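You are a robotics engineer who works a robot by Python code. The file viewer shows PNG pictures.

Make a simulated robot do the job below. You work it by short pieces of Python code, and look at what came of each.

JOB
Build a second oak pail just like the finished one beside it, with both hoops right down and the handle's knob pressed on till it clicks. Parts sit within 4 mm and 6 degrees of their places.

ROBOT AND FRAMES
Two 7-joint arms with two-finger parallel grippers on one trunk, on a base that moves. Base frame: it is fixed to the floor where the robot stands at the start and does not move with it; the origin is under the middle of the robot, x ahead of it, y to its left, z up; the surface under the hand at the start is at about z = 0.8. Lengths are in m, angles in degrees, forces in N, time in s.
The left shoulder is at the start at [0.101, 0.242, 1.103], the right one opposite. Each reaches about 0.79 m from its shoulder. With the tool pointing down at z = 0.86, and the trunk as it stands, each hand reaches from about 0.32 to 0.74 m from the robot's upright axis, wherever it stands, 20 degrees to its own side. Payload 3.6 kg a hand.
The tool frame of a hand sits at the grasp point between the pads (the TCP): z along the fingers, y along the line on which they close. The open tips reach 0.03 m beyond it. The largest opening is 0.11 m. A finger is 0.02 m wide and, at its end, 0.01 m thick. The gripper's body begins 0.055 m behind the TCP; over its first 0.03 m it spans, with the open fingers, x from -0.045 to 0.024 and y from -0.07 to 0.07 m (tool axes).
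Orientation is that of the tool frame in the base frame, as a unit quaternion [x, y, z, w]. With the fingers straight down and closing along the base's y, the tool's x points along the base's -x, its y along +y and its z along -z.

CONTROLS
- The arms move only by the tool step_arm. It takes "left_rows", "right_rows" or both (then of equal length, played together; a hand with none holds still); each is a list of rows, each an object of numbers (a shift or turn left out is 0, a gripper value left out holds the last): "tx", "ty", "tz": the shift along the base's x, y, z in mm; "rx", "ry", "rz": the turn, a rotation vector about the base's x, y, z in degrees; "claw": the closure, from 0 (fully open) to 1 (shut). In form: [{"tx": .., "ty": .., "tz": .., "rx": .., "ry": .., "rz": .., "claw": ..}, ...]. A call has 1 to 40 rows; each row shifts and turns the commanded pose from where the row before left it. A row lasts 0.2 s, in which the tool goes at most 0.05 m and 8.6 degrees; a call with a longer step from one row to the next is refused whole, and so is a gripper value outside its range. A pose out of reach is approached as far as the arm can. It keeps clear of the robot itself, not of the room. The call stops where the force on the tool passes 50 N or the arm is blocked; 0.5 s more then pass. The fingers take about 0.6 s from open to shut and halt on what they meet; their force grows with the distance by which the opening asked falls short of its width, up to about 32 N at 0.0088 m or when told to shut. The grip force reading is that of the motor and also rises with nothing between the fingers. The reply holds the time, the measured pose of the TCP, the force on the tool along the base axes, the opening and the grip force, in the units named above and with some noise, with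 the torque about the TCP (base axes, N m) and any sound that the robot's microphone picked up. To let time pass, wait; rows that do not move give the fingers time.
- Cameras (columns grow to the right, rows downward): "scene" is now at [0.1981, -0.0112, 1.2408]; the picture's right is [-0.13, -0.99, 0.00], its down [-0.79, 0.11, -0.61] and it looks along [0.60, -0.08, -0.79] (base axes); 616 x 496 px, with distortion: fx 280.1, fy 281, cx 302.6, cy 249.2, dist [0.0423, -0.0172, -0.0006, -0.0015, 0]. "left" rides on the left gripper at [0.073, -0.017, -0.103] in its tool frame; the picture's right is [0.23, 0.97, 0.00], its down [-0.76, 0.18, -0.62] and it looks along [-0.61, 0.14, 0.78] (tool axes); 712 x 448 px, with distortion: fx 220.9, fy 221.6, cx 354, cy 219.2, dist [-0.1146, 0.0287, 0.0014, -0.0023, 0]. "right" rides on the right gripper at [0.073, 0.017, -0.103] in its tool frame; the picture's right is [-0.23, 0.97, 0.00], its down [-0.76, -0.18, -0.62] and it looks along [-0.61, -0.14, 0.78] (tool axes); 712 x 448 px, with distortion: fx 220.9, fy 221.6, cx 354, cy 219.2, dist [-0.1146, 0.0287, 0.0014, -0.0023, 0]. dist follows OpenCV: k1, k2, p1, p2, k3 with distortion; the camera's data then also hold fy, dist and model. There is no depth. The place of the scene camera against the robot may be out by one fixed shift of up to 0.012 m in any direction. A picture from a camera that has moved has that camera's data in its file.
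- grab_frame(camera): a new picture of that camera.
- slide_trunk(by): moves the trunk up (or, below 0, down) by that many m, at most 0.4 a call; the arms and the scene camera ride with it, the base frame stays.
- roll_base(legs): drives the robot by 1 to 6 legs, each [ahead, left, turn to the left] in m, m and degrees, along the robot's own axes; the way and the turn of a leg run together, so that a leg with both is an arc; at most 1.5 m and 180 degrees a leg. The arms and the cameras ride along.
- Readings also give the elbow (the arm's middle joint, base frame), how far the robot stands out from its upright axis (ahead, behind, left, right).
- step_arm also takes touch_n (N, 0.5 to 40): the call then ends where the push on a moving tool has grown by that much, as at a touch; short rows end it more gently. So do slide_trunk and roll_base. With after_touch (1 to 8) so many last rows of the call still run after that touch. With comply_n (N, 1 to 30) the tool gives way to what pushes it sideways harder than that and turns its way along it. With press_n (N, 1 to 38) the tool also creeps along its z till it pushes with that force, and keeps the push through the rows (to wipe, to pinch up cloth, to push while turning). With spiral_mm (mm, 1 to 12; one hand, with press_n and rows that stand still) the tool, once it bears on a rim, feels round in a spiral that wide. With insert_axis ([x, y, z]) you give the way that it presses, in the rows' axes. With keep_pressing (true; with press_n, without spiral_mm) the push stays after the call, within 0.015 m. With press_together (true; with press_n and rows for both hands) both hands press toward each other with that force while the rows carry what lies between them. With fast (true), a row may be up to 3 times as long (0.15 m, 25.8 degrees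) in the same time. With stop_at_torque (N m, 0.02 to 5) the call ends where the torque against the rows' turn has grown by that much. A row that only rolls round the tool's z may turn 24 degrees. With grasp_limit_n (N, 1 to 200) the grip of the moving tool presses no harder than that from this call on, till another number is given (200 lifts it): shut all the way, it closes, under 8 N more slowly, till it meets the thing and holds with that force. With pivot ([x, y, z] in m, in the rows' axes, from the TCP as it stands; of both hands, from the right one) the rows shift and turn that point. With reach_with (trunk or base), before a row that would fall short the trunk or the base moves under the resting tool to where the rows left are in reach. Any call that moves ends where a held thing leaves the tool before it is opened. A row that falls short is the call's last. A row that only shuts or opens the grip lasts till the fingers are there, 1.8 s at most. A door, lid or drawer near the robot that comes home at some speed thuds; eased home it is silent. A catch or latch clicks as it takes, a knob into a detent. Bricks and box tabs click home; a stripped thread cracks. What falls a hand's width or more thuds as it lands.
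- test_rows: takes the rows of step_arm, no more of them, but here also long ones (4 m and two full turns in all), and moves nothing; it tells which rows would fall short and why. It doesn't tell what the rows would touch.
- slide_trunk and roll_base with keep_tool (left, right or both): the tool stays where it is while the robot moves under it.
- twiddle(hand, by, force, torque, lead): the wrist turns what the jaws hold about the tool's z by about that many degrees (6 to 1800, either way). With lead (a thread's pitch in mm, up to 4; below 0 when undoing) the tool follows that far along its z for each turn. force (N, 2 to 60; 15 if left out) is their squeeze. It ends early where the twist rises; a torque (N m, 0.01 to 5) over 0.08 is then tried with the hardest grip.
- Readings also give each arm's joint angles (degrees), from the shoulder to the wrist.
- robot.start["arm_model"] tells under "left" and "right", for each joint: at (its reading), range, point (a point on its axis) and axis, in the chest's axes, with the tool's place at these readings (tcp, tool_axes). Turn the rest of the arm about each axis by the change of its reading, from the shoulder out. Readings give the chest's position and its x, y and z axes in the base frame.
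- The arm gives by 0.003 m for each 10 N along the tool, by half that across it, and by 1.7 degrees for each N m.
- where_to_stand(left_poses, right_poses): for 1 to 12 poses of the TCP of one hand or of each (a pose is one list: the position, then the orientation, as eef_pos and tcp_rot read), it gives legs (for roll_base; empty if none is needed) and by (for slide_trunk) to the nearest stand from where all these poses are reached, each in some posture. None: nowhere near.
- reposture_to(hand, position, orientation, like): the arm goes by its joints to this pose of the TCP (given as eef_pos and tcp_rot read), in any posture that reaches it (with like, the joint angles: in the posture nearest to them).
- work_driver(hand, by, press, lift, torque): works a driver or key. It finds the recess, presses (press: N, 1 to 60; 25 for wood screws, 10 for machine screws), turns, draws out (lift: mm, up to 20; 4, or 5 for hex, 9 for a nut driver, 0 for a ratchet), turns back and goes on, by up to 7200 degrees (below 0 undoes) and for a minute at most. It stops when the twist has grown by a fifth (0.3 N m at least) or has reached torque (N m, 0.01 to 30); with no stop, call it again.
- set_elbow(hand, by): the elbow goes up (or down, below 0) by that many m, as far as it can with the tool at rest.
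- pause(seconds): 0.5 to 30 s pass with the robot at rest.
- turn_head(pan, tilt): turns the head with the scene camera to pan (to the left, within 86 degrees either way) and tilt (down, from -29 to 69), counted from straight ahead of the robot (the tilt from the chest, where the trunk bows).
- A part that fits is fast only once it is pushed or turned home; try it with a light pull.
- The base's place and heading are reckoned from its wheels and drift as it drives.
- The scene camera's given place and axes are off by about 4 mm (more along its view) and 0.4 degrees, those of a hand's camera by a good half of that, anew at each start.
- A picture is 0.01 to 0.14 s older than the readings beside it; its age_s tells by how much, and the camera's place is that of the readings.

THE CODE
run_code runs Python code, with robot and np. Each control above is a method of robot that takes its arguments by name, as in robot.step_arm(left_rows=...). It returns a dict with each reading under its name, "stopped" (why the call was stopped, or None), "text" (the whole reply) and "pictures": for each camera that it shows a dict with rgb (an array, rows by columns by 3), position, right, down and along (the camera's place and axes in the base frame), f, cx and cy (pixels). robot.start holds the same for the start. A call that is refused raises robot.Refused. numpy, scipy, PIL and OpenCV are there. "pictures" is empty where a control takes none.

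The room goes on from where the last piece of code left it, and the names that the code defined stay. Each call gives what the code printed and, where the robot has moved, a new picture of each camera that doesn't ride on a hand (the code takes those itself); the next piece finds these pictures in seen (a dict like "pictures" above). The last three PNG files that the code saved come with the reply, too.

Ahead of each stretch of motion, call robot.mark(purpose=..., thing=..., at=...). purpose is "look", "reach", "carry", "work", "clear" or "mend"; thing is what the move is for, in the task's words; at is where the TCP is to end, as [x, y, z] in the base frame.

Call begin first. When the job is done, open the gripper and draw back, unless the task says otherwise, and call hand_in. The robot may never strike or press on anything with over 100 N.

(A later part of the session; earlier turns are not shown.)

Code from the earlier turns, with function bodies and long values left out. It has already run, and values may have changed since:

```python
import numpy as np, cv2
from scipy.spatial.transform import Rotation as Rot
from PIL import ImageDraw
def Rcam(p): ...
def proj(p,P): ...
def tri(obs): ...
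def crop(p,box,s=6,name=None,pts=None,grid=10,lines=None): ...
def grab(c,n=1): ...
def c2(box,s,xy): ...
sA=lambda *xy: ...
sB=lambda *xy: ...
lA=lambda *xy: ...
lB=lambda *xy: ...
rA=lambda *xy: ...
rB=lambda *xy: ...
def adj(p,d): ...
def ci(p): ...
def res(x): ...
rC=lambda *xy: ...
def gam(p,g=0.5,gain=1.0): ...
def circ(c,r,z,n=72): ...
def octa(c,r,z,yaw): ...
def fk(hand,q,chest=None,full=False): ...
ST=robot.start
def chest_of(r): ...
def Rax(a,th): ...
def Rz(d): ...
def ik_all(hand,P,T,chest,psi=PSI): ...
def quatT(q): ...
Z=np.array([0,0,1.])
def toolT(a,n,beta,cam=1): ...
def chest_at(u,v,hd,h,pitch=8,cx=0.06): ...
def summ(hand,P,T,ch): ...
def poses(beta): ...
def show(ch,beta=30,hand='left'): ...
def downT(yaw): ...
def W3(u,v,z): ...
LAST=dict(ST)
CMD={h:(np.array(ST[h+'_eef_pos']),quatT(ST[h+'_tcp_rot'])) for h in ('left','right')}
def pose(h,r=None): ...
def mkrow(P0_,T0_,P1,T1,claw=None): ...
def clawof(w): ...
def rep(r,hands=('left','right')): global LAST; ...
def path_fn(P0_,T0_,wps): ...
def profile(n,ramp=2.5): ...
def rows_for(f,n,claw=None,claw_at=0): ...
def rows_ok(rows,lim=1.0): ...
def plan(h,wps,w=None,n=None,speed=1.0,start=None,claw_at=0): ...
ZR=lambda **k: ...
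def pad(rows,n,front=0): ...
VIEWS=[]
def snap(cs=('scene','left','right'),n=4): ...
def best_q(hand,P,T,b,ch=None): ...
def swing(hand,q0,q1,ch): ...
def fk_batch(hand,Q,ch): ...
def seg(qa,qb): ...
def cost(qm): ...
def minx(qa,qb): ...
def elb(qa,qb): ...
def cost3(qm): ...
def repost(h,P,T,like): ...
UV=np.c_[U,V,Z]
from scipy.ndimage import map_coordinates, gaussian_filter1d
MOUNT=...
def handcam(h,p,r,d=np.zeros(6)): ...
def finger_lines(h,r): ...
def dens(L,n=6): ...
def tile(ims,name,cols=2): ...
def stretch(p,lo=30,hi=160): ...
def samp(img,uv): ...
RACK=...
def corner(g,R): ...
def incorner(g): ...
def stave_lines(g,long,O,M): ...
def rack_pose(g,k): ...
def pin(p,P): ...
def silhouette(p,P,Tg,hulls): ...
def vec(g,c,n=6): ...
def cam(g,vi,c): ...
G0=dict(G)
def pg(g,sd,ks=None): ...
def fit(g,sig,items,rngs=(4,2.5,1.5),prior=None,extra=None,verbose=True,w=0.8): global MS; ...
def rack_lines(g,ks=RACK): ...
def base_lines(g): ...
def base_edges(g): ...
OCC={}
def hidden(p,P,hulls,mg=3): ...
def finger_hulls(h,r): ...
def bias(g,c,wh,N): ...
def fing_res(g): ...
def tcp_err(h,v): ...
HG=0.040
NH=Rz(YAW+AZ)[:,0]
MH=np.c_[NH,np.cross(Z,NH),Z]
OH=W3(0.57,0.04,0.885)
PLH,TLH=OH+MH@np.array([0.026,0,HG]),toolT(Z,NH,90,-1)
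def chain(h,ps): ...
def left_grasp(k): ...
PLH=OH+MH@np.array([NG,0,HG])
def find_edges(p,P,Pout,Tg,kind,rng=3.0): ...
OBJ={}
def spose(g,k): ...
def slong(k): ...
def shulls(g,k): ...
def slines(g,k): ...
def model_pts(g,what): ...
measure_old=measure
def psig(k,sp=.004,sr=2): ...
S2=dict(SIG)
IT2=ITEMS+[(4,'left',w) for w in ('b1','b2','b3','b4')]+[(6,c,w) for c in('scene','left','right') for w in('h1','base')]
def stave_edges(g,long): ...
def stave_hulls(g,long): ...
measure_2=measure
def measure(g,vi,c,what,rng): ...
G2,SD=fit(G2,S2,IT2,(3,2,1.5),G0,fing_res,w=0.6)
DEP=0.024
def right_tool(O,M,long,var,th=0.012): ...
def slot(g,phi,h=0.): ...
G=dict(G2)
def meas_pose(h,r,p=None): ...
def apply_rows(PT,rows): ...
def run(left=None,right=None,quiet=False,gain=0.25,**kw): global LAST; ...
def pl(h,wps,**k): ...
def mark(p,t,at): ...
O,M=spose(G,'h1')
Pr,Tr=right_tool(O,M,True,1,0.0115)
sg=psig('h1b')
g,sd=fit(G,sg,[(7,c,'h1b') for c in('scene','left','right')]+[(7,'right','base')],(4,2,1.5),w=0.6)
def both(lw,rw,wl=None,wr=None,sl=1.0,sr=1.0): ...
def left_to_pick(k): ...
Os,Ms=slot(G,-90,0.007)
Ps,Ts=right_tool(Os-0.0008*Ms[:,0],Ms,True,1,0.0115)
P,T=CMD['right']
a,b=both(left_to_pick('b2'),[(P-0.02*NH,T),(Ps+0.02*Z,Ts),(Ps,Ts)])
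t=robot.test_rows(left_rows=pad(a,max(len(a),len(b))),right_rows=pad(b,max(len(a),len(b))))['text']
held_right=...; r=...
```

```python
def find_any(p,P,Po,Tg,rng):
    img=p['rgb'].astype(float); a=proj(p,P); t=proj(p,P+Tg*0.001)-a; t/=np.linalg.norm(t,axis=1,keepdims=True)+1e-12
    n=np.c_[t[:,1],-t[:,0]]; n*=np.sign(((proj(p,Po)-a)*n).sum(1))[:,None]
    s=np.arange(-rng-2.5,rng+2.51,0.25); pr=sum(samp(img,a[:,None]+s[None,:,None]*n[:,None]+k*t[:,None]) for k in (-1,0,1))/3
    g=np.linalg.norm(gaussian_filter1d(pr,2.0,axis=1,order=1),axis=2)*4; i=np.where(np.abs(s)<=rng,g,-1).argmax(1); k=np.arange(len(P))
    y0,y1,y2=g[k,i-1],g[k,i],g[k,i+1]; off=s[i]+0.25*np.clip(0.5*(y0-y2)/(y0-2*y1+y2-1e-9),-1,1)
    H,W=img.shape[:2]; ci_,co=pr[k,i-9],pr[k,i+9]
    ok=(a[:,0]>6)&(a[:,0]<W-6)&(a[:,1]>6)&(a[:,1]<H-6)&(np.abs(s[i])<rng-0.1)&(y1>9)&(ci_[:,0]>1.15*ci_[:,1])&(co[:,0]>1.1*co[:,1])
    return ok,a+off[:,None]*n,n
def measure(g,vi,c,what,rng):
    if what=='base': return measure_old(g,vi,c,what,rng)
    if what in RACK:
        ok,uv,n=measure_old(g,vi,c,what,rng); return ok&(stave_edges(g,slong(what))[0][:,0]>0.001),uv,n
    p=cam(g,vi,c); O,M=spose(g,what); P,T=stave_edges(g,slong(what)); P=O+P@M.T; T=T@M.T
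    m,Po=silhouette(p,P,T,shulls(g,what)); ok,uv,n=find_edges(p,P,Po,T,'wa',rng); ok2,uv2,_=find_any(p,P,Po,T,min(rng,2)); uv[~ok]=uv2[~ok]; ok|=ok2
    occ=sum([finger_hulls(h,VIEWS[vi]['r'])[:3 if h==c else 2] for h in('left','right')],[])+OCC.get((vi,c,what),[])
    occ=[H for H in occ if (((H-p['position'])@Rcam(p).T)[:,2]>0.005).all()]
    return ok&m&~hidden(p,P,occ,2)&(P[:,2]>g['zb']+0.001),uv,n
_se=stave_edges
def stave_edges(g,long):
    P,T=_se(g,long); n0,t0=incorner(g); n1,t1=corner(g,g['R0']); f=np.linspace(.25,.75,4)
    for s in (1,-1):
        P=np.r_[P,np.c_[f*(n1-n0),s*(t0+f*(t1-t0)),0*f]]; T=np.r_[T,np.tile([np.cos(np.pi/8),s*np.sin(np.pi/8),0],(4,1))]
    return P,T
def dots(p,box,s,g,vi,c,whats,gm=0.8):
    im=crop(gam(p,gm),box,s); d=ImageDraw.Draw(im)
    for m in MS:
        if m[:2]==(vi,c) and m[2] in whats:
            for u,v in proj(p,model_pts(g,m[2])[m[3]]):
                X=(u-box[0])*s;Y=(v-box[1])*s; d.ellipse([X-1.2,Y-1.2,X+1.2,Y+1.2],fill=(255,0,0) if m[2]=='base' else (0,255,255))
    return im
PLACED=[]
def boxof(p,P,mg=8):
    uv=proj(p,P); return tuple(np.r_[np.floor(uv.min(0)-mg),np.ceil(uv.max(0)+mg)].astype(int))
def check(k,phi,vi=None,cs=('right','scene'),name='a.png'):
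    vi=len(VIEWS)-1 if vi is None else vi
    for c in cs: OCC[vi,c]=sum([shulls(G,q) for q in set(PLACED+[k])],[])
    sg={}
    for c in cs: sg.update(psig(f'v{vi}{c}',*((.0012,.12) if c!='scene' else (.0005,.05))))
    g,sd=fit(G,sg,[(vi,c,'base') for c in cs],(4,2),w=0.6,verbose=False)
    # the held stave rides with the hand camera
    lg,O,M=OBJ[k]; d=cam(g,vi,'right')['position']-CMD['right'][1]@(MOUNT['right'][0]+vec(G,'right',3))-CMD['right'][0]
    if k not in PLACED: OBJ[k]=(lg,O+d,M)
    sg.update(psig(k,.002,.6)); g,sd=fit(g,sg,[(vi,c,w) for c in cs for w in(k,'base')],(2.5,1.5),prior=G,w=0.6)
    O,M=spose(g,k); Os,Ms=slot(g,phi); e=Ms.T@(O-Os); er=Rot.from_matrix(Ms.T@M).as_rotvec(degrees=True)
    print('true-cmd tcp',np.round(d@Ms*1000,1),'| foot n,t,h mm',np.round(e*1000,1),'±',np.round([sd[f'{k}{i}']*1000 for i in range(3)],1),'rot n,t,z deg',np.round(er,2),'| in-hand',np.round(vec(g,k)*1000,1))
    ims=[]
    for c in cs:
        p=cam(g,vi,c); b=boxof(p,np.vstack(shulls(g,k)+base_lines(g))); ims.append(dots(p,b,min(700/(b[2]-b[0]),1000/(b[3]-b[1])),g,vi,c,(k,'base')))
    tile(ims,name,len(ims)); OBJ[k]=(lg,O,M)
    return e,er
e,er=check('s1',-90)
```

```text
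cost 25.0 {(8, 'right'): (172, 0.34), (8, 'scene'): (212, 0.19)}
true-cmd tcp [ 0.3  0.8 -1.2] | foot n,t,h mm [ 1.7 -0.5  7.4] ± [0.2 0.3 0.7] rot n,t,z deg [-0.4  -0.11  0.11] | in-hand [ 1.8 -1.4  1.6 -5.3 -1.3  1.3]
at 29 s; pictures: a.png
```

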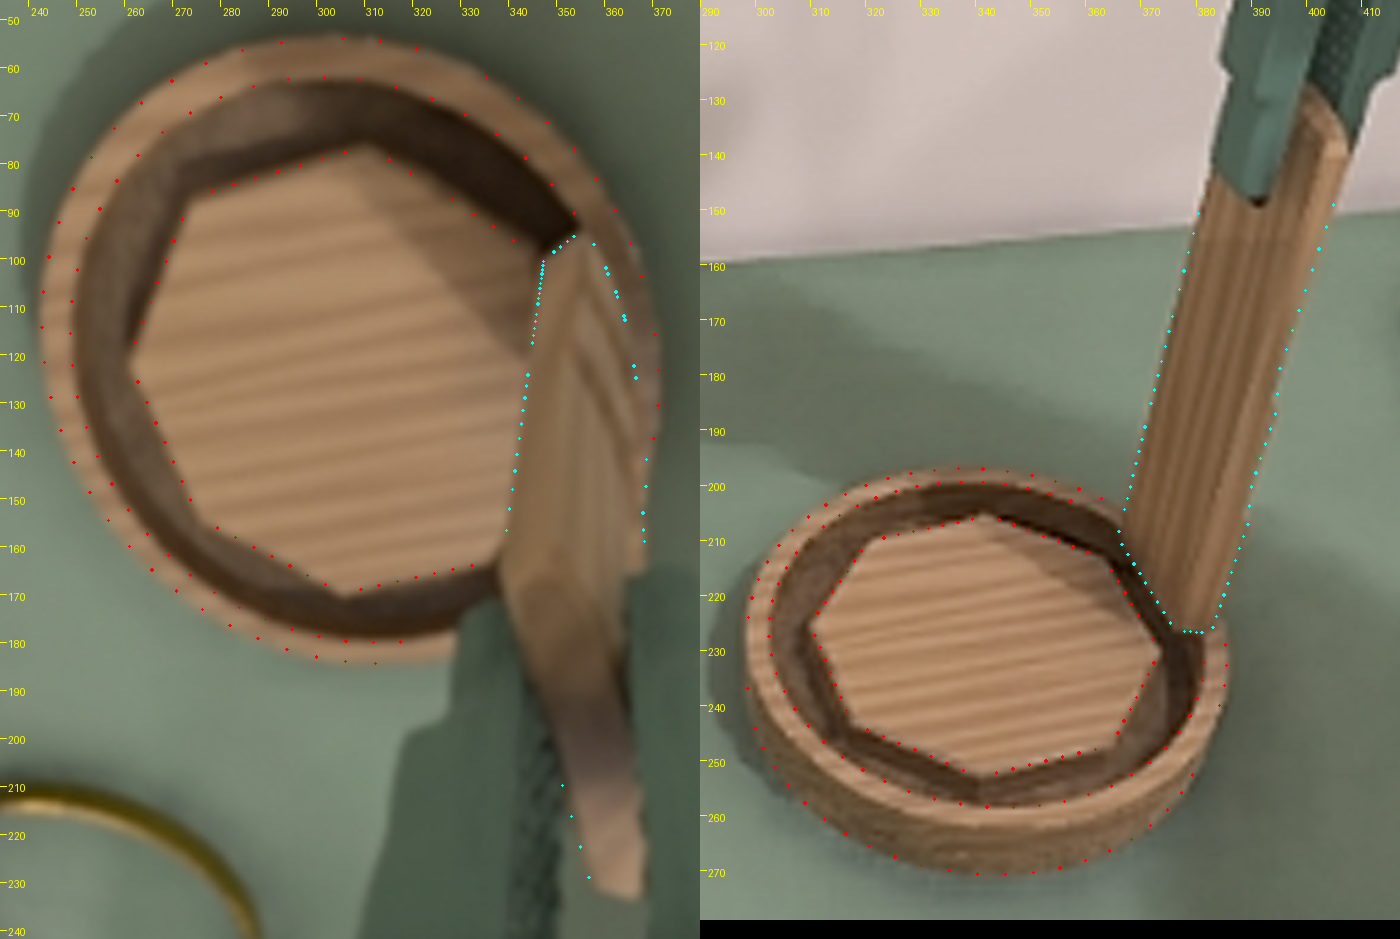

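```python
def insert_rows(k,phi,e,er,aim=(-0.0005,0.0),depth=0.021):
    lg,O,M=OBJ[k]; Os,Ms=slot(G,phi); P,T=CMD['right']; Rr=Rot.from_rotvec(-Ms@er,degrees=True).as_matrix()
    arm=(G['Ll'] if lg else G['Ls'])+0.03-DEP; foot=P+T[:,2]*arm
    sh=Ms@np.array([aim[0]-e[0],aim[1]-e[1],0]); P1=foot+sh+Rr@(P-foot); T1=Rr@T
    h=e[2]; hs=[max(h-0.002,0.003),0.002,0.0,-0.002,-0.005,-0.009,-0.013,-0.0155]
    while hs[-1]>-depth: hs.append(hs[-1]-0.0013)
    rows=[mkrow(P,T,P1+(hs[0]-h)*Z,T1)]+[dict(ZR(),tz=float((b-a)*1000)) for a,b in zip(hs,hs[1:])]
    return rows
z0=CMD['right'][0][2]
r=run(right=insert_rows('s1',-90,e,er,depth=0.023),touch_n=4)
print('went down',(z0-CMD['right'][0][2])*1000)
v9=snap(('scene','right')); OBJ['s1']=(True,)+held_right(True,1)
e,er=check('s1',-90)
```

```text
t 32.3 rows 14 stopped: stopped in row 12 (right hand): the force on the tool changed by as much as was asked; the commanded pose now lies on the row's line, as far along as the tool got
 right uvz [ 0.6828 -0.1908  1.0044] err [ 0.4 -1.1  7.1] [-0.32  0.14 -0.25] F [ 0.3 -0.3 -0.4] Tq [-0.    0.01  0.01] w 0.0111 gf 32.3 q [ 107   35  -78   86 -136  131   -5]
   stopped in row 12 (right hand) : the force on the tool changed by as much as was asked; the commanded pose now lies on the row's line, as far along as the tool got
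went down 23.588743265038794
cost 18.0 {(9, 'right'): (146, 0.34), (9, 'scene'): (181, 0.17)}
true-cmd tcp [-0.  -0.7 -0.2] | foot n,t,h mm [  0.   -0.9 -18.2] ± [0.6 1.  1.5] rot n,t,z deg [-0.   -0.19 -0.51] | in-hand [ 0.6 -0.5 -1.2 -2.1  0.7 -3.3]
at 32 s; pictures: scene, a.png
```

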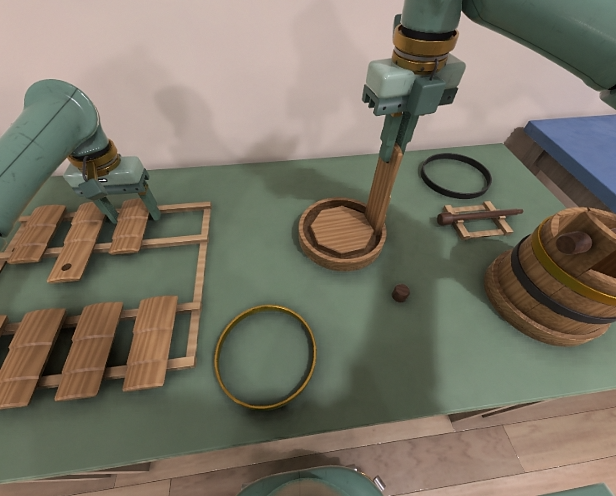

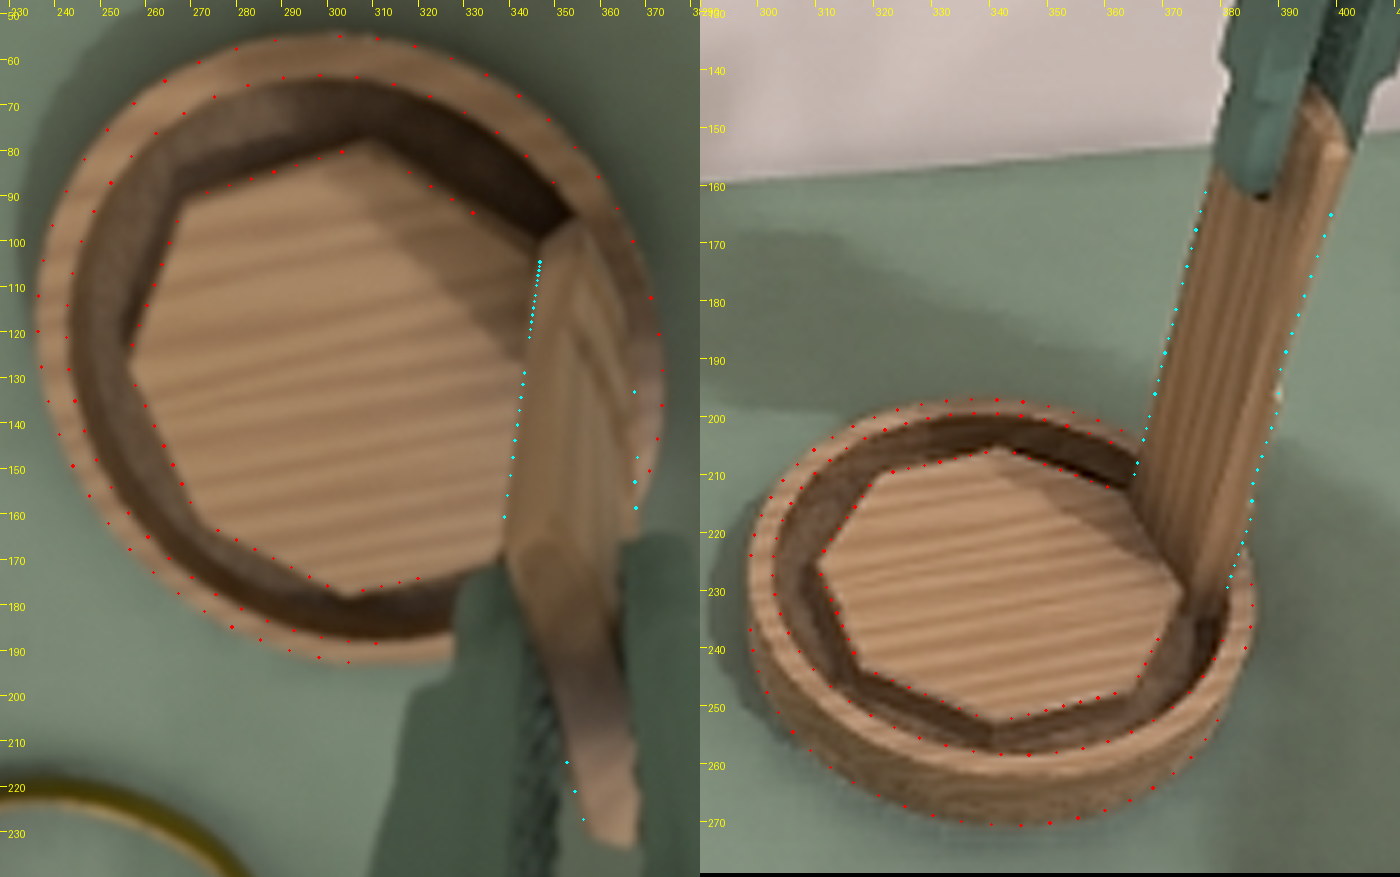

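```python
PLACED.append('s1')
OHX=OH+MH@np.array([-0.0010,-0.0010,0.0]); MHX=MH@Rot.from_rotvec([-0.008,-0.006,0]).as_matrix()
def to_handover(long,var,name,mid=None,zmin=0):
    Pr,Tr=right_tool(OHX,MHX,long,var,0.0115)
    P,T=CMD['right']; PL,TL=CMD['left']
    mark('clear','stave',P+0.032*Z)
    r=run([ZR(claw=1)],[ZR(claw=clawof(0.036))]); assert 0.054<r['left_grip_width']<0.060
    up=P+0.034*Z; up[2]=max(up[2],zmin)
    a=pl('left',[(PL+0.035*Z,TL),(PLH,TLH)]); b=pl('right',[(up,T)]+(mid or [])+[(Pr+0.042*Z,Tr),(Pr,Tr)])
    if len(b)<len(a)+4: b=pl('right',[(up,T)]+(mid or [])+[(Pr+0.042*Z,Tr),(Pr,Tr)],n=len(a)+7)
    n=len(b); t=robot.test_rows(left_rows=pad(a,n),right_rows=b)['text']; print(len(a),n,t); assert 'every' in t
    mark('carry',name,PLH)
    return run(a,b)
def look_handover(long):
    v=snap(); vi=len(VIEWS)-1; OBJ['h']=(long,OHX,MHX); OCC[vi,'right']=sum([shulls(G,q) for q in PLACED+['h']],[])
    sg=psig('h'); sg.update(psig(f'v{vi}right',.0008,.08)); sg.update(psig(f'v{vi}left',.0008,.08))
    g,sd=fit(G,sg,[(vi,c,'h') for c in('scene','left','right')]+[(vi,'right','base')],(5,2.5,1.5),w=0.6); print('stave vs expected',np.round(vec(g,'h')*1000,1))
    crop(cam(g,vi,'right'),(130,50,560,280),3,'a.png',lines=slines(g,'h')+sum([slines(g,q) for q in PLACED[-1:]],[]),grid=20)
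r=to_handover(False,1,'stave'); look_handover(False)
```

```text
t 33.3 rows 1 stopped: None
 left uvz [0.7688 0.2858 0.8395] err [ 0.6  0.1 -0.8] [-0.17  0.03 -0.28] F [ 1.5 -0.4  0.6] Tq [ 0.01 -0.04 -0.01] w 0.0569 gf 32.4 q [  79   25  -49   56   98 -124   62]
 right uvz [ 0.6819 -0.1913  1.0036] err [-0.9 -0.5 -0.7] [ 0.04  0.08 -0.03] F [-0.3  0.  -0.3] Tq [ 0.02  0.01 -0.02] w 0.0363 gf 0.1 q [ 107   35  -78   86 -136  131   -5]
   left_mean force : [0.26, -0.09, -0.02]
   right_mean force : [0.21, -0.08, 0.22]
17 24 every row is in reach
t 39.1 rows 24 stopped: None
 left uvz [0.5731 0.0701 0.9237] err [ 0.6  2.2 -1.3] [ 0.14 -0.11  0.31] F [ 0.5 -0.3 -0.6] Tq [-0.   -0.03  0.01] w 0.0569 gf 32.1 q [ 37  34 -31 105 142 -70 128]
 right uvz [0.5695 0.0449 1.0232] err [-0.7  1.  -2.5] [-0.4   0.24  0.31] F [ 0.7 -0.2  0. ] Tq [ 0.04 -0.02 -0.02] w 0.0363 gf 0.0 q [ 120    6  -88   90 -111  114 -128]
cost 1.0 {(10, 'scene'): (7, 0.35)}
stave vs expected [-1.1 57.5 99.6 -7.1 21.9 15. ]
at 39 s; pictures: scene, a.png
```

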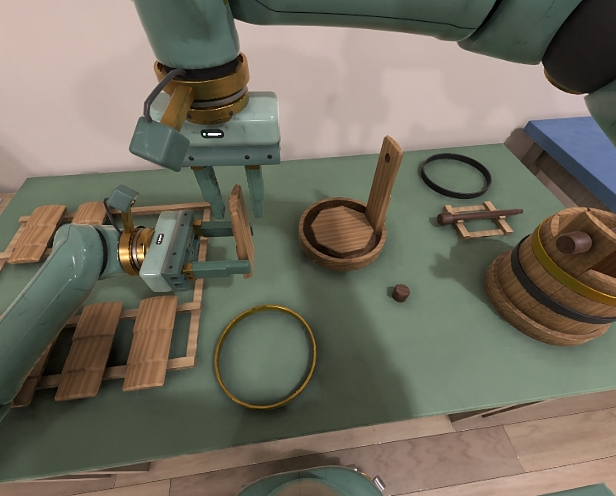

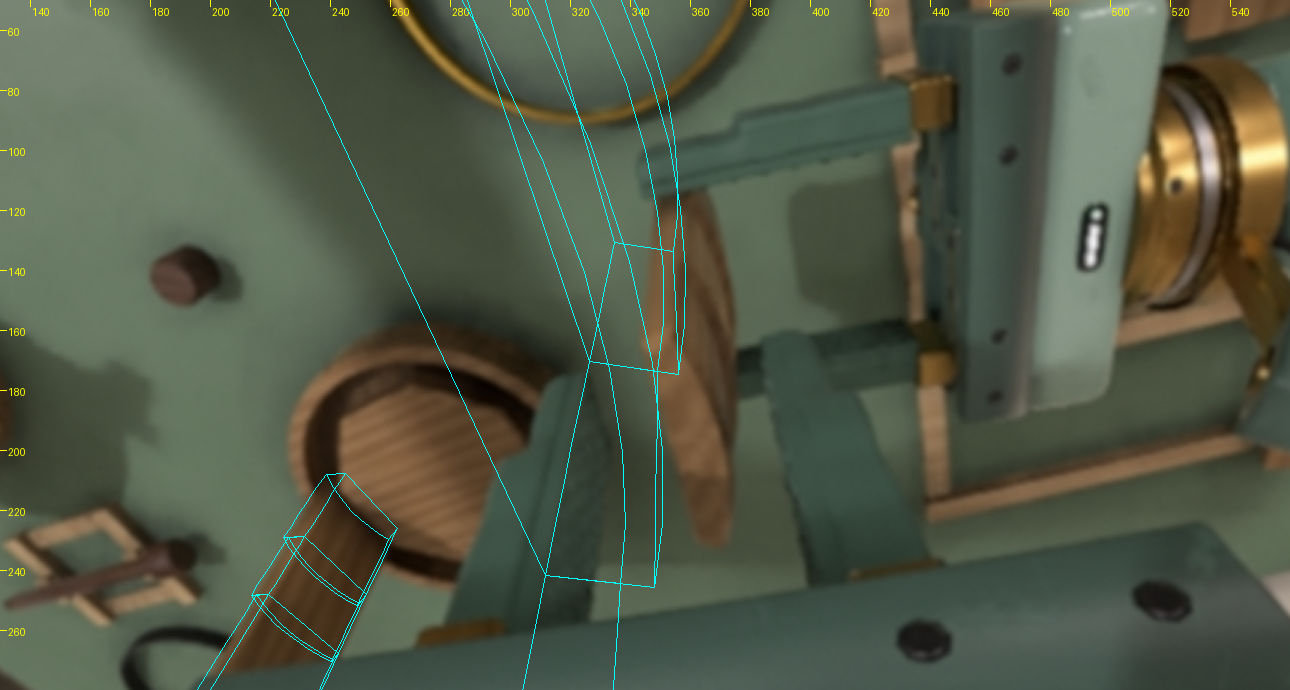

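```python
def look_handover(long,new=True):
    if new: snap()
    vi=len(VIEWS)-1; OBJ['ho']=(long,OHX,MHX); OCC[vi,'right']=sum([shulls(G,q) for q in PLACED+['ho']],[])
    sg=psig('ho'); sg.update(psig(f'v{vi}right',.0008,.08)); sg.update(psig(f'v{vi}left',.0008,.08))
    g,sd=fit(G,sg,[(vi,c,'ho') for c in('scene','left','right')]+[(vi,'right','base')],(6,3,1.5),w=0.6); print('stave vs expected',np.round(vec(g,'ho')*1000,1))
    O,M=spose(g,'ho'); p=cam(g,vi,'right'); T=Rcam(p).T@MOUNT['right'][1]@Rot.from_rotvec(vec(G,'right')[3:]).as_matrix().T; P=p['position']-T@(MOUNT['right'][0]+vec(G,'right',3))
    top=O+M@np.array([0.00575,0,G['Ll'] if long else G['Ls']]); d=T.T@(top-P); var=np.sign(T[:,0]@M[:,1])
    print('top in tool frame mm',np.round(d*1000,1),'rot',np.round(Rot.from_matrix(T.T@right_tool(O,M,long,var)[1]).as_rotvec(degrees=True),2))
    crop(p,(130,50,560,280),3,'a.png',lines=slines(g,'ho')+sum([slines(g,q) for q in PLACED[-1:]],[]),grid=20)
    return d
d=look_handover(False,False)
```

```text
cost 15.1 {(10, 'scene'): (40, 0.39), (10, 'left'): (38, 0.23), (10, 'right'): (105, 0.27)}
stave vs expected [ 3.1 -0.3 -2.7  8.   2.8  1. ]
top in tool frame mm [-1.1  3.5  7. ] rot [-0.21  0.14  0.26]
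at 39 s; pictures: a.png
```

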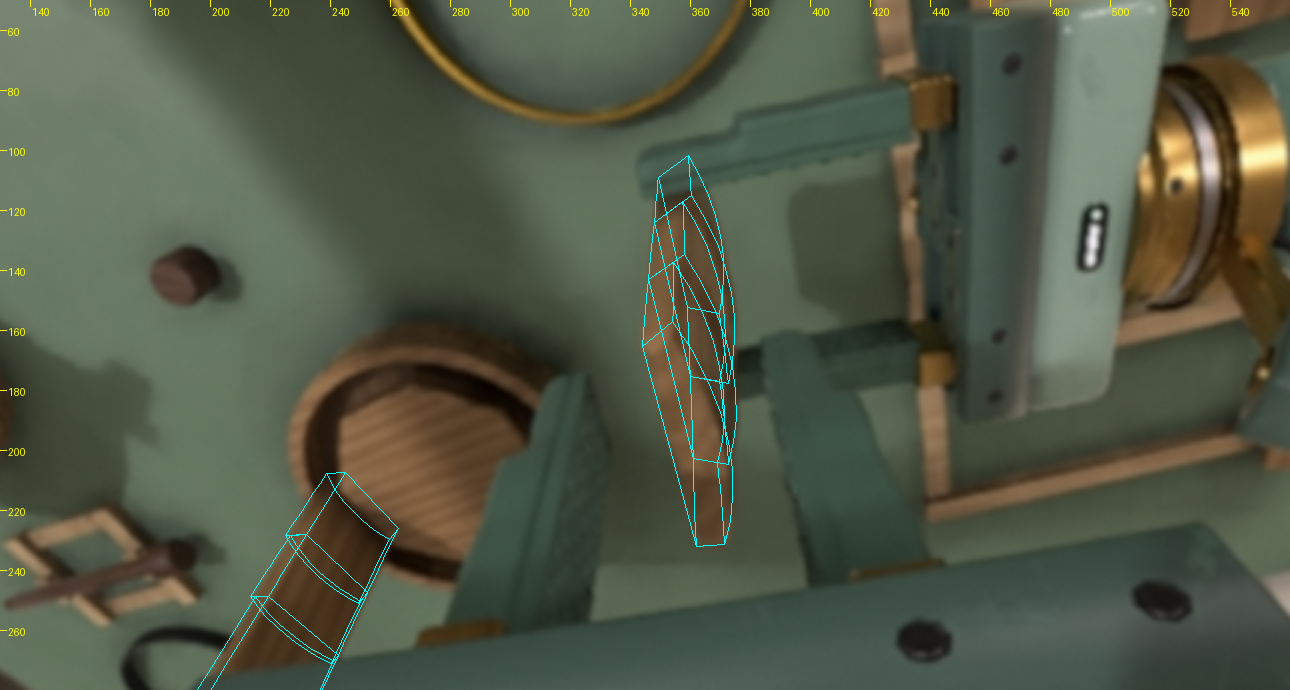

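```python
YB=0.0010
def poly_gap(A,B):
    A=cv2.convexHull((A[:,:2]*1000).astype(np.float32)); B=cv2.convexHull((B[:,:2]*1000).astype(np.float32))
    return -max(max(cv2.pointPolygonTest(B,(float(x),float(y)),True) for x,y in A[:,0]),max(cv2.pointPolygonTest(A,(float(x),float(y)),True) for x,y in B[:,0]))
def held_at(P,T,long,var):
    M=np.c_[np.cross(var*T[:,0],-T[:,2]),var*T[:,0],-T[:,2]]
    return P+YB*T[:,1]-M@np.array([0.00575,0,(G['Ll'] if long else G['Ls'])+0.03-DEP]),M
def path_gaps(rows,long,var):
    PT=CMD['right']; out=[]; H=np.vstack(stave_hulls(G,long)); obs=[np.vstack(shulls(G,q)) for q in PLACED]
    for q in rows:
        m=999
        for j in range(3):
            PT=apply_rows(PT,[{k:q[k]/3 for k in('tx','ty','tz','rx','ry','rz')}]); O,M=held_at(*PT,long,var); A=O+H@M.T
            m=min([m]+[poly_gap(A,B) for B in obs if A[:,2].min()<B[:,2].max()+0.004])
        out.append(round(m))
    return out
def take_and_carry(d,k,long,var,phi,nxt,via,off=(-0.0008,0.003),name='stave',go=True,yaws=None):
    P,T=CMD['right']; sh=T@np.array([d[0],d[1]-YB,0]); assert np.linalg.norm(sh)<0.008
    keep=dict(CMD)
    if go:
        mark('reach',name,P+sh)
        r=run(right=[mkrow(P,T,P+sh,T,1),ZR(claw=1)]); assert 0.008<r['right_grip_width']<0.014
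    else: CMD['right']=(P+sh,T)
    Os,Ms=slot(G,phi,0.006); Ps,Ts=right_tool(Os+Ms@np.array([off[0],off[1],0]),Ms,long,var,0.0115); Ps=Ps-YB*Ts[:,1]; P,T=CMD['right']
    b=pl('right',[(P-0.02*NH,T)]+[(Ps+Ms@np.array(w),Rz(0 if yaws is None else yaws[i])@Ts) for i,w in enumerate(via)]+[(Ps,Ts)]); a=pl('left',left_to_pick(nxt) if isinstance(nxt,str) else nxt)
    gp=path_gaps(b,long,var); n=max(len(a),len(b)); t=robot.test_rows(left_rows=pad(a,n),right_rows=pad(b,n))['text']; print(len(a),len(b),t,gp)
    if not go: CMD.update(keep); return 'every' in t and min(gp)>=2
    mark('carry',name,Ps-0.024*Z)
    run(left=[ZR(claw=clawof(0.069))]); r=run(a,b); snap(); OBJ[k]=(long,)+held_at(*CMD['right'],long,var)
    return r
args=(d,'s2',False,1,-45,'f1',[(-0.012,0.025,0.014)])
if take_and_carry(*args,go=False):
    r=take_and_carry(*args); e,er=check('s2',-45)
```

```text
18 18 every row is in reach [221, 204, 183, 165, 149, 136, 124, 115, 104, 95, 85, 76, 66, 56, 43, 28, 12, 4]
t 40.0 rows 2 stopped: None
 right uvz [0.5711 0.0467 1.0245] err [-0.2  0.2 -0.6] [0.   0.23 0.3 ] F [-1.5 -1.3  2.7] Tq [ 0.18  0.01 -0.01] w 0.0112 gf 32.1 q [ 120    6  -88   90 -111  114 -128]
18 18 every row is in reach [221, 204, 183, 165, 150, 136, 124, 115, 104, 95, 85, 76, 66, 56, 44, 28, 12, 4]
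t 40.5 rows 1 stopped: None
 left uvz [0.5731 0.0698 0.9234] err [ 0.5  1.4 -1.2] [0.03 0.18 0.03] F [-0.5 -0.1  0.2] Tq [ 0.03 -0.   -0.02] w 0.0693 gf 0.0 q [ 37  34 -31 105 142 -71 128]
   left_mean force : [0.42, 0.35, -1.52]
t 44.5 rows 18 stopped: None
 left uvz [0.5233 0.2034 0.8382] err [-1.1 -0.  -2.1] [-0.19  0.1   0.1 ] F [-0.2  0.1  1.3] Tq [0.02 0.   0.  ] w 0.0693 gf 0.1 q [  59   45  -53  127  120 -140  123]
 right uvz [ 0.7263 -0.1622  0.9768] err [ 0.3  0.5 -0.3] [0.18 0.13 0.25] F [-0.2 -0.  -0.3] Tq [0.01 0.   0.01] w 0.0111 gf 31.8 q [ 109   26  -86   72 -128  120  -50]
cost 31.1 {(11, 'right'): (139, 0.43), (11, 'scene'): (176, 0.36)}
true-cmd tcp [-0.2 -0.7 -1.1] | foot n,t,h mm [-1.5  2.4  4.6] ± [0.3 0.3 0.5] rot n,t,z deg [ 0.05 -0.27  0.03] | in-hand [-0.3  0.  -0.2  0.6 -5.6 -0.7]
at 45 s; pictures: scene, a.png
```

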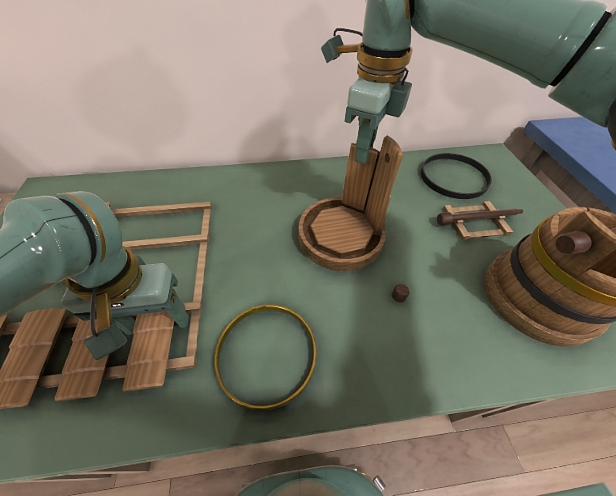

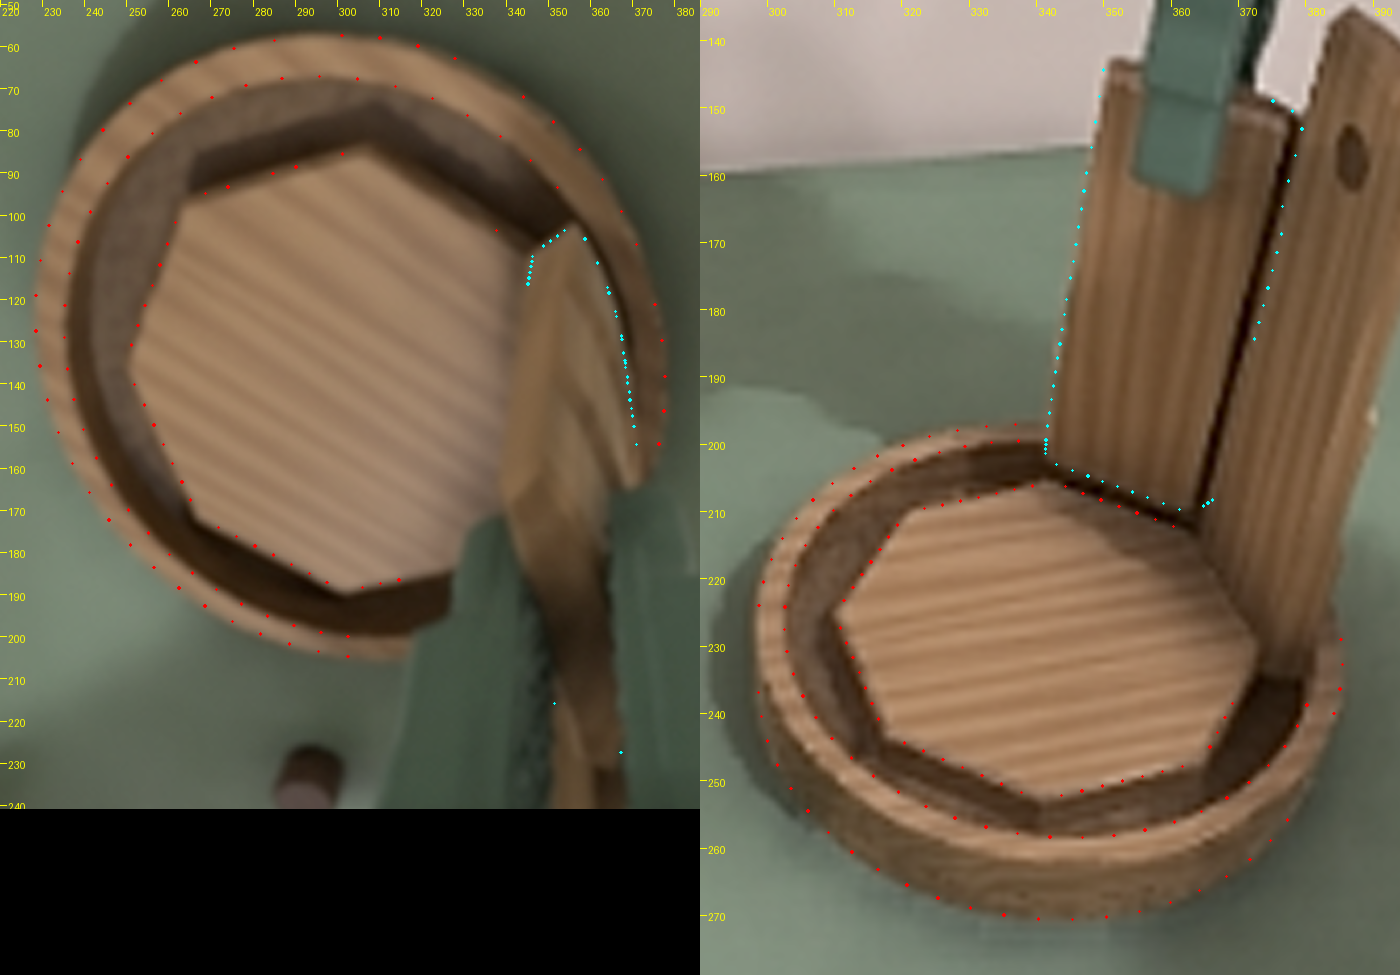

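```python
def insert(k,phi,e,er,var,aim=(-0.0004,-0.0002)):
    z0=CMD['right'][0][2]; rows=insert_rows(k,phi,e,er,aim=aim,depth=0.0225); P,T=apply_rows(CMD['right'],rows)
    r=run(right=rows,touch_n=4)
    CMD['right']=(np.r_[P[:2],CMD['right'][0][2]],T)
    dn=z0-CMD['right'][0][2]; print('went down %.1f, foot at %.1f'%(dn*1000,(e[2]-dn)*1000))
    snap(('scene','right')); OBJ[k]=(OBJ[k][0],)+held_at(*CMD['right'],OBJ[k][0],var)
    e2,er2=check(k,phi,name='b.png'); return e[2]-dn
dep=insert('s2',-45,e,er,1)
```

```text
t 47.6 rows 14 stopped: stopped in row 13 (right hand): the force on the tool changed by as much as was asked; the commanded pose now lies on the row's line, as far along as the tool got
 right uvz [ 0.7264 -0.1665  0.9554] err [ 0.4 -0.8  6.3] [ 0.07 -0.02  0.19] F [-0.1  0.6  0.5] Tq [ 0.05 -0.01  0.01] w 0.0111 gf 31.8 q [ 106   27  -86   72 -128  117  -48]
   stopped in row 13 (right hand) : the force on the tool changed by as much as was asked; the commanded pose now lies on the row's line, as far along as the tool got
went down 21.6, foot at -17.0
cost 19.4 {(12, 'right'): (125, 0.32), (12, 'scene'): (144, 0.25)}
true-cmd tcp [-0.4 -1.6 -1.1] | foot n,t,h mm [ -0.6  -1.3 -17.4] ± [0.4 0.6 0.9] rot n,t,z deg [0.2  0.23 0.51] | in-hand [-0.3 -0.3 -0.7  4.1 -1.7  8.3]
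at 48 s; pictures: scene, b.png
```

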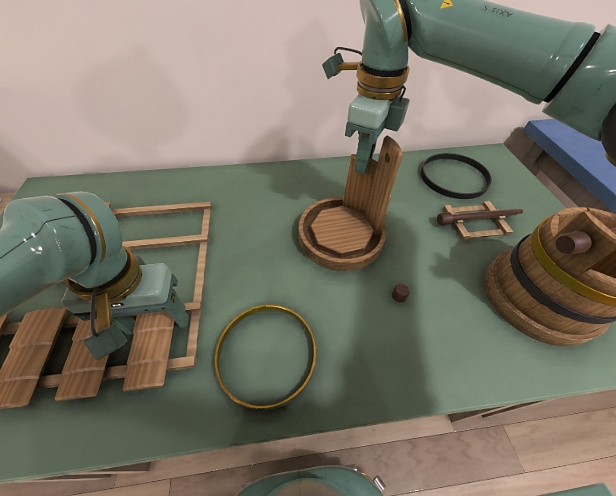

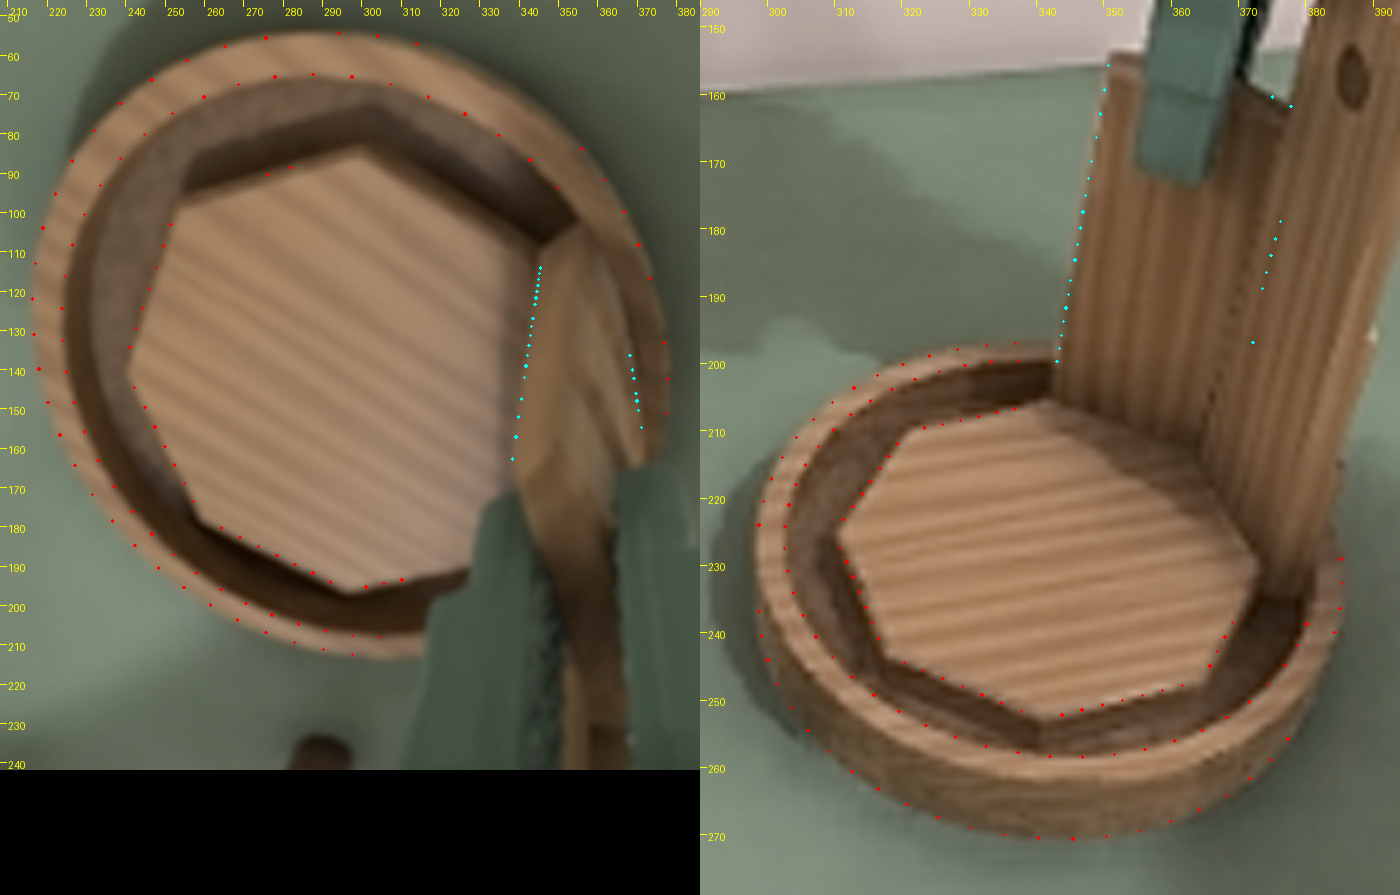

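```python
PLACED.append('s2'); NG=0.029; PLH=OH+MH@np.array([NG,0,HG])
OHX=OH+MH@np.array([0.0005,-0.0010,-0.001]); MHX=MH@Rot.from_rotvec([-0.003,-0.004,0]).as_matrix()
r=to_handover(False,1,'stave'); d=look_handover(False)
args=(d,'s3',False,1,0,'f2',[(-0.008,0.025,0.014)])
if not r['stopped'] and abs(d[2]-0.006)<0.005 and take_and_carry(*args,go=False):
    r=take_and_carry(*args); e,er=check('s3',0,name='b.png')
```

```text
t 48.6 rows 1 stopped: None
 left uvz [0.5238 0.2036 0.8392] err [-0.4  0.2 -0.5] [-0.23  0.07  0.1 ] F [-1.  -0.7  1.2] Tq [-0.01 -0.05  0.  ] w 0.0572 gf 32.3 q [  59   45  -53  127  120 -140  122]
 right uvz [ 0.726  -0.1669  0.9544] err [-0.  -1.3 -1. ] [ 0.07 -0.01  0.22] F [-0.1  0.6  0.5] Tq [-0.01 -0.02  0.03] w 0.0359 gf 0.1 q [ 106   27  -86   72 -128  117  -48]
   left_mean force : [-0.07, 0.06, 1.08]
   right_mean force : [0.25, 0.25, 0.34]
17 24 every row is in reach
t 53.5 rows 24 stopped: stopped in row 19 (left hand): the arm was blocked (forearm on something outside); the commanded pose is now the measured one
 left uvz [0.5727 0.0729 0.9263] err [0.2 4.  1.3] [ 0.58 -0.59 -0.25] F [-0.7  0.  -1.4] Tq [ 0.03 -0.01  0.  ] w 0.0572 gf 32.0 q [ 39  36 -34 106 144 -68 126]
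 right uvz [0.5944 0.0133 1.0635] err [ 23.3 -32.3  38.8] [  0.09   0.12 -30.32] F [-0.1 -0.   0.2] Tq [ 0.   -0.02  0.02] w 0.0359 gf 0.0 q [ 123   10  -87   87 -112  120 -108]
   the left forearm leant on something, up to 44 N : 
   hardest press of base, trunk or arm so far : 42 N
   stops so far : 1
   stopped in row 19 (left hand) : the arm was blocked (forearm on something outside); the commanded pose is now the measured one
cost 23.6 {(13, 'scene'): (39, 0.46), (13, 'left'): (43, 0.28), (13, 'right'): (135, 0.3)}
stave vs expected [ 4.8  1.   3.1 -3.8 -6.5 -3.3]
top in tool frame mm [42.1 16.4 42.1] rot [ -0.43  -0.08 -30.18]
at 53 s; hardest press of base, trunk or arm so far: 42 N; pictures: scene, a.png
```

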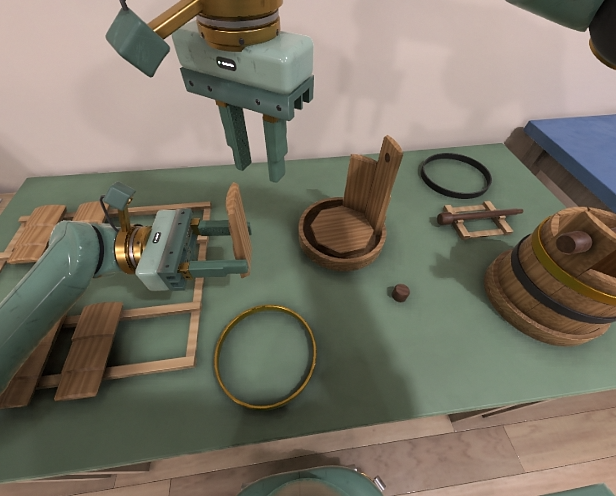

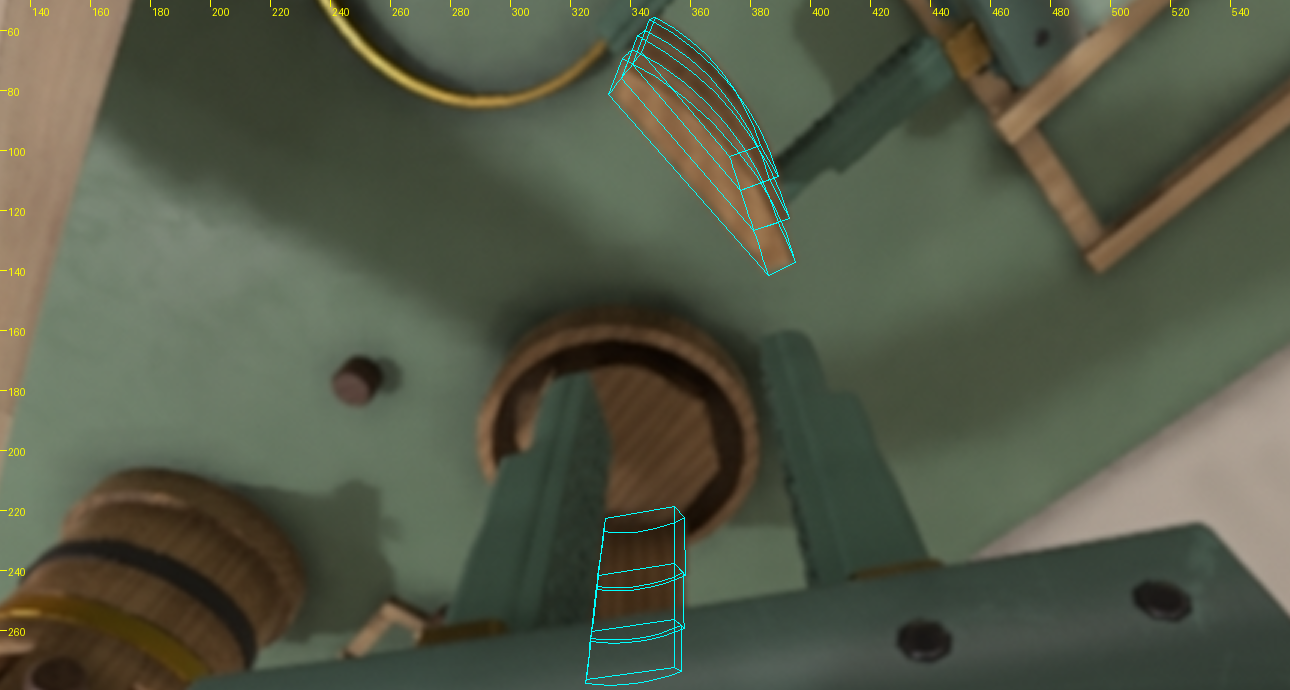

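```python
print(LAST['text'])
P,T,pts,axs=fk('left',LAST['left_joint angles'],chest_of(LAST),True); print(pts@UV, axs[5]@UV)
p=cam(G,13,'scene'); L=[dens([pts[3],pts[4],pts[5],P]),dens([pts[5],pts[5]+0.08*axs[5]])]
crop(p,(0,170,300,440),4.5,'a.png',lines=rack_lines(G,['f2','f3','f4','b3','b4'])+L)
crop(cam(G,13,'right'),(300,0,712,200),3.3,'b.png',lines=rack_lines(G,['b3','b4']),grid=20)
P,T,pts,axs=fk('right',VIEWS[12]['r']['right_joint angles'],chest_of(LAST),True); L=[dens([pts[3],pts[4],pts[5],P]),dens([pts[5],pts[5]-0.08*axs[5]])]
P,T,pts,axs=fk('left',VIEWS[12]['r']['left_joint angles'],chest_of(LAST),True); L+=[dens([pts[3],pts[4],pts[5],P]),dens([pts[5],pts[5]+0.08*axs[5]])]
crop(cam(G,12,'scene'),(0,0,616,400),2.2,'c.png',lines=L,grid=50)
```

```text
t: 53.5
left_eef_pos: [0.5738, -0.0628, 0.926]
left_tcp_rot: [-0.411, 0.58, -0.412, -0.57]
left_ft_force: [-0.7, 0.2, -1.4]
left_torque: [0.03, -0.02, 0.0]
left_grip_width: 0.0572
left_gripper_force: 32.0
left_joint angles: [39.2, 36.3, -34.2, 105.5, 143.8, -68.4, 126.0]
left_elbow: [0.4453, 0.3266, 0.8769]
right_eef_pos: [0.5806, -0.1265, 1.064]
right_tcp_rot: [0.414, 0.91, 0.002, 0.001]
right_ft_force: [-0.1, 0.0, 0.2]
right_torque: [0.0, -0.02, 0.02]
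right_grip_width: 0.0359
right_gripper_force: 0.0
right_joint angles: [122.9, 10.0, -86.7, 86.7, -112.4, 120.4, -107.7]
right_elbow: [0.4332, -0.3724, 1.2109]
left joints allow a turn about the tool's z of: [280.0, -70.0]
right joints allow a turn about the tool's z of: [300.0, -60.0]
the left forearm leant on something, up to 44 N
trunk travel left (down, up): [-0.218, 0.545]
robot x, y, heading: [0.1075, -0.0155, -13.8]
stands out: [0.539, 0.309, 0.491, 0.325]
chest position: [0.1932, -0.0366, 1.1052]
chest axes: [[0.9439, -0.236, -0.231], [0.2426, 0.9701, -0.0002], [0.2241, -0.0558, 0.973]]
head pan, tilt: [-7.8, 52.6]
hardest press of base, trunk or arm so far: 42 N
stops so far: 1
stopped in row 19 (left hand): the arm was blocked (forearm on something outside); the commanded pose is now the measured one
[[0.2165 0.1834 1.1008]
 [0.217  0.2515 1.1008]
 [0.2505 0.3066 1.0329]
 [0.3541 0.4219 0.8763]
 [0.441  0.3795 0.8798]
 [0.5894 0.2619 0.9294]
 [0.5845 0.2072 0.9287]] [-0.4685  0.5371  0.7014]
at 53 s; hardest press of base, trunk or arm so far: 42 N; pictures: a.png, b.png, c.png
```

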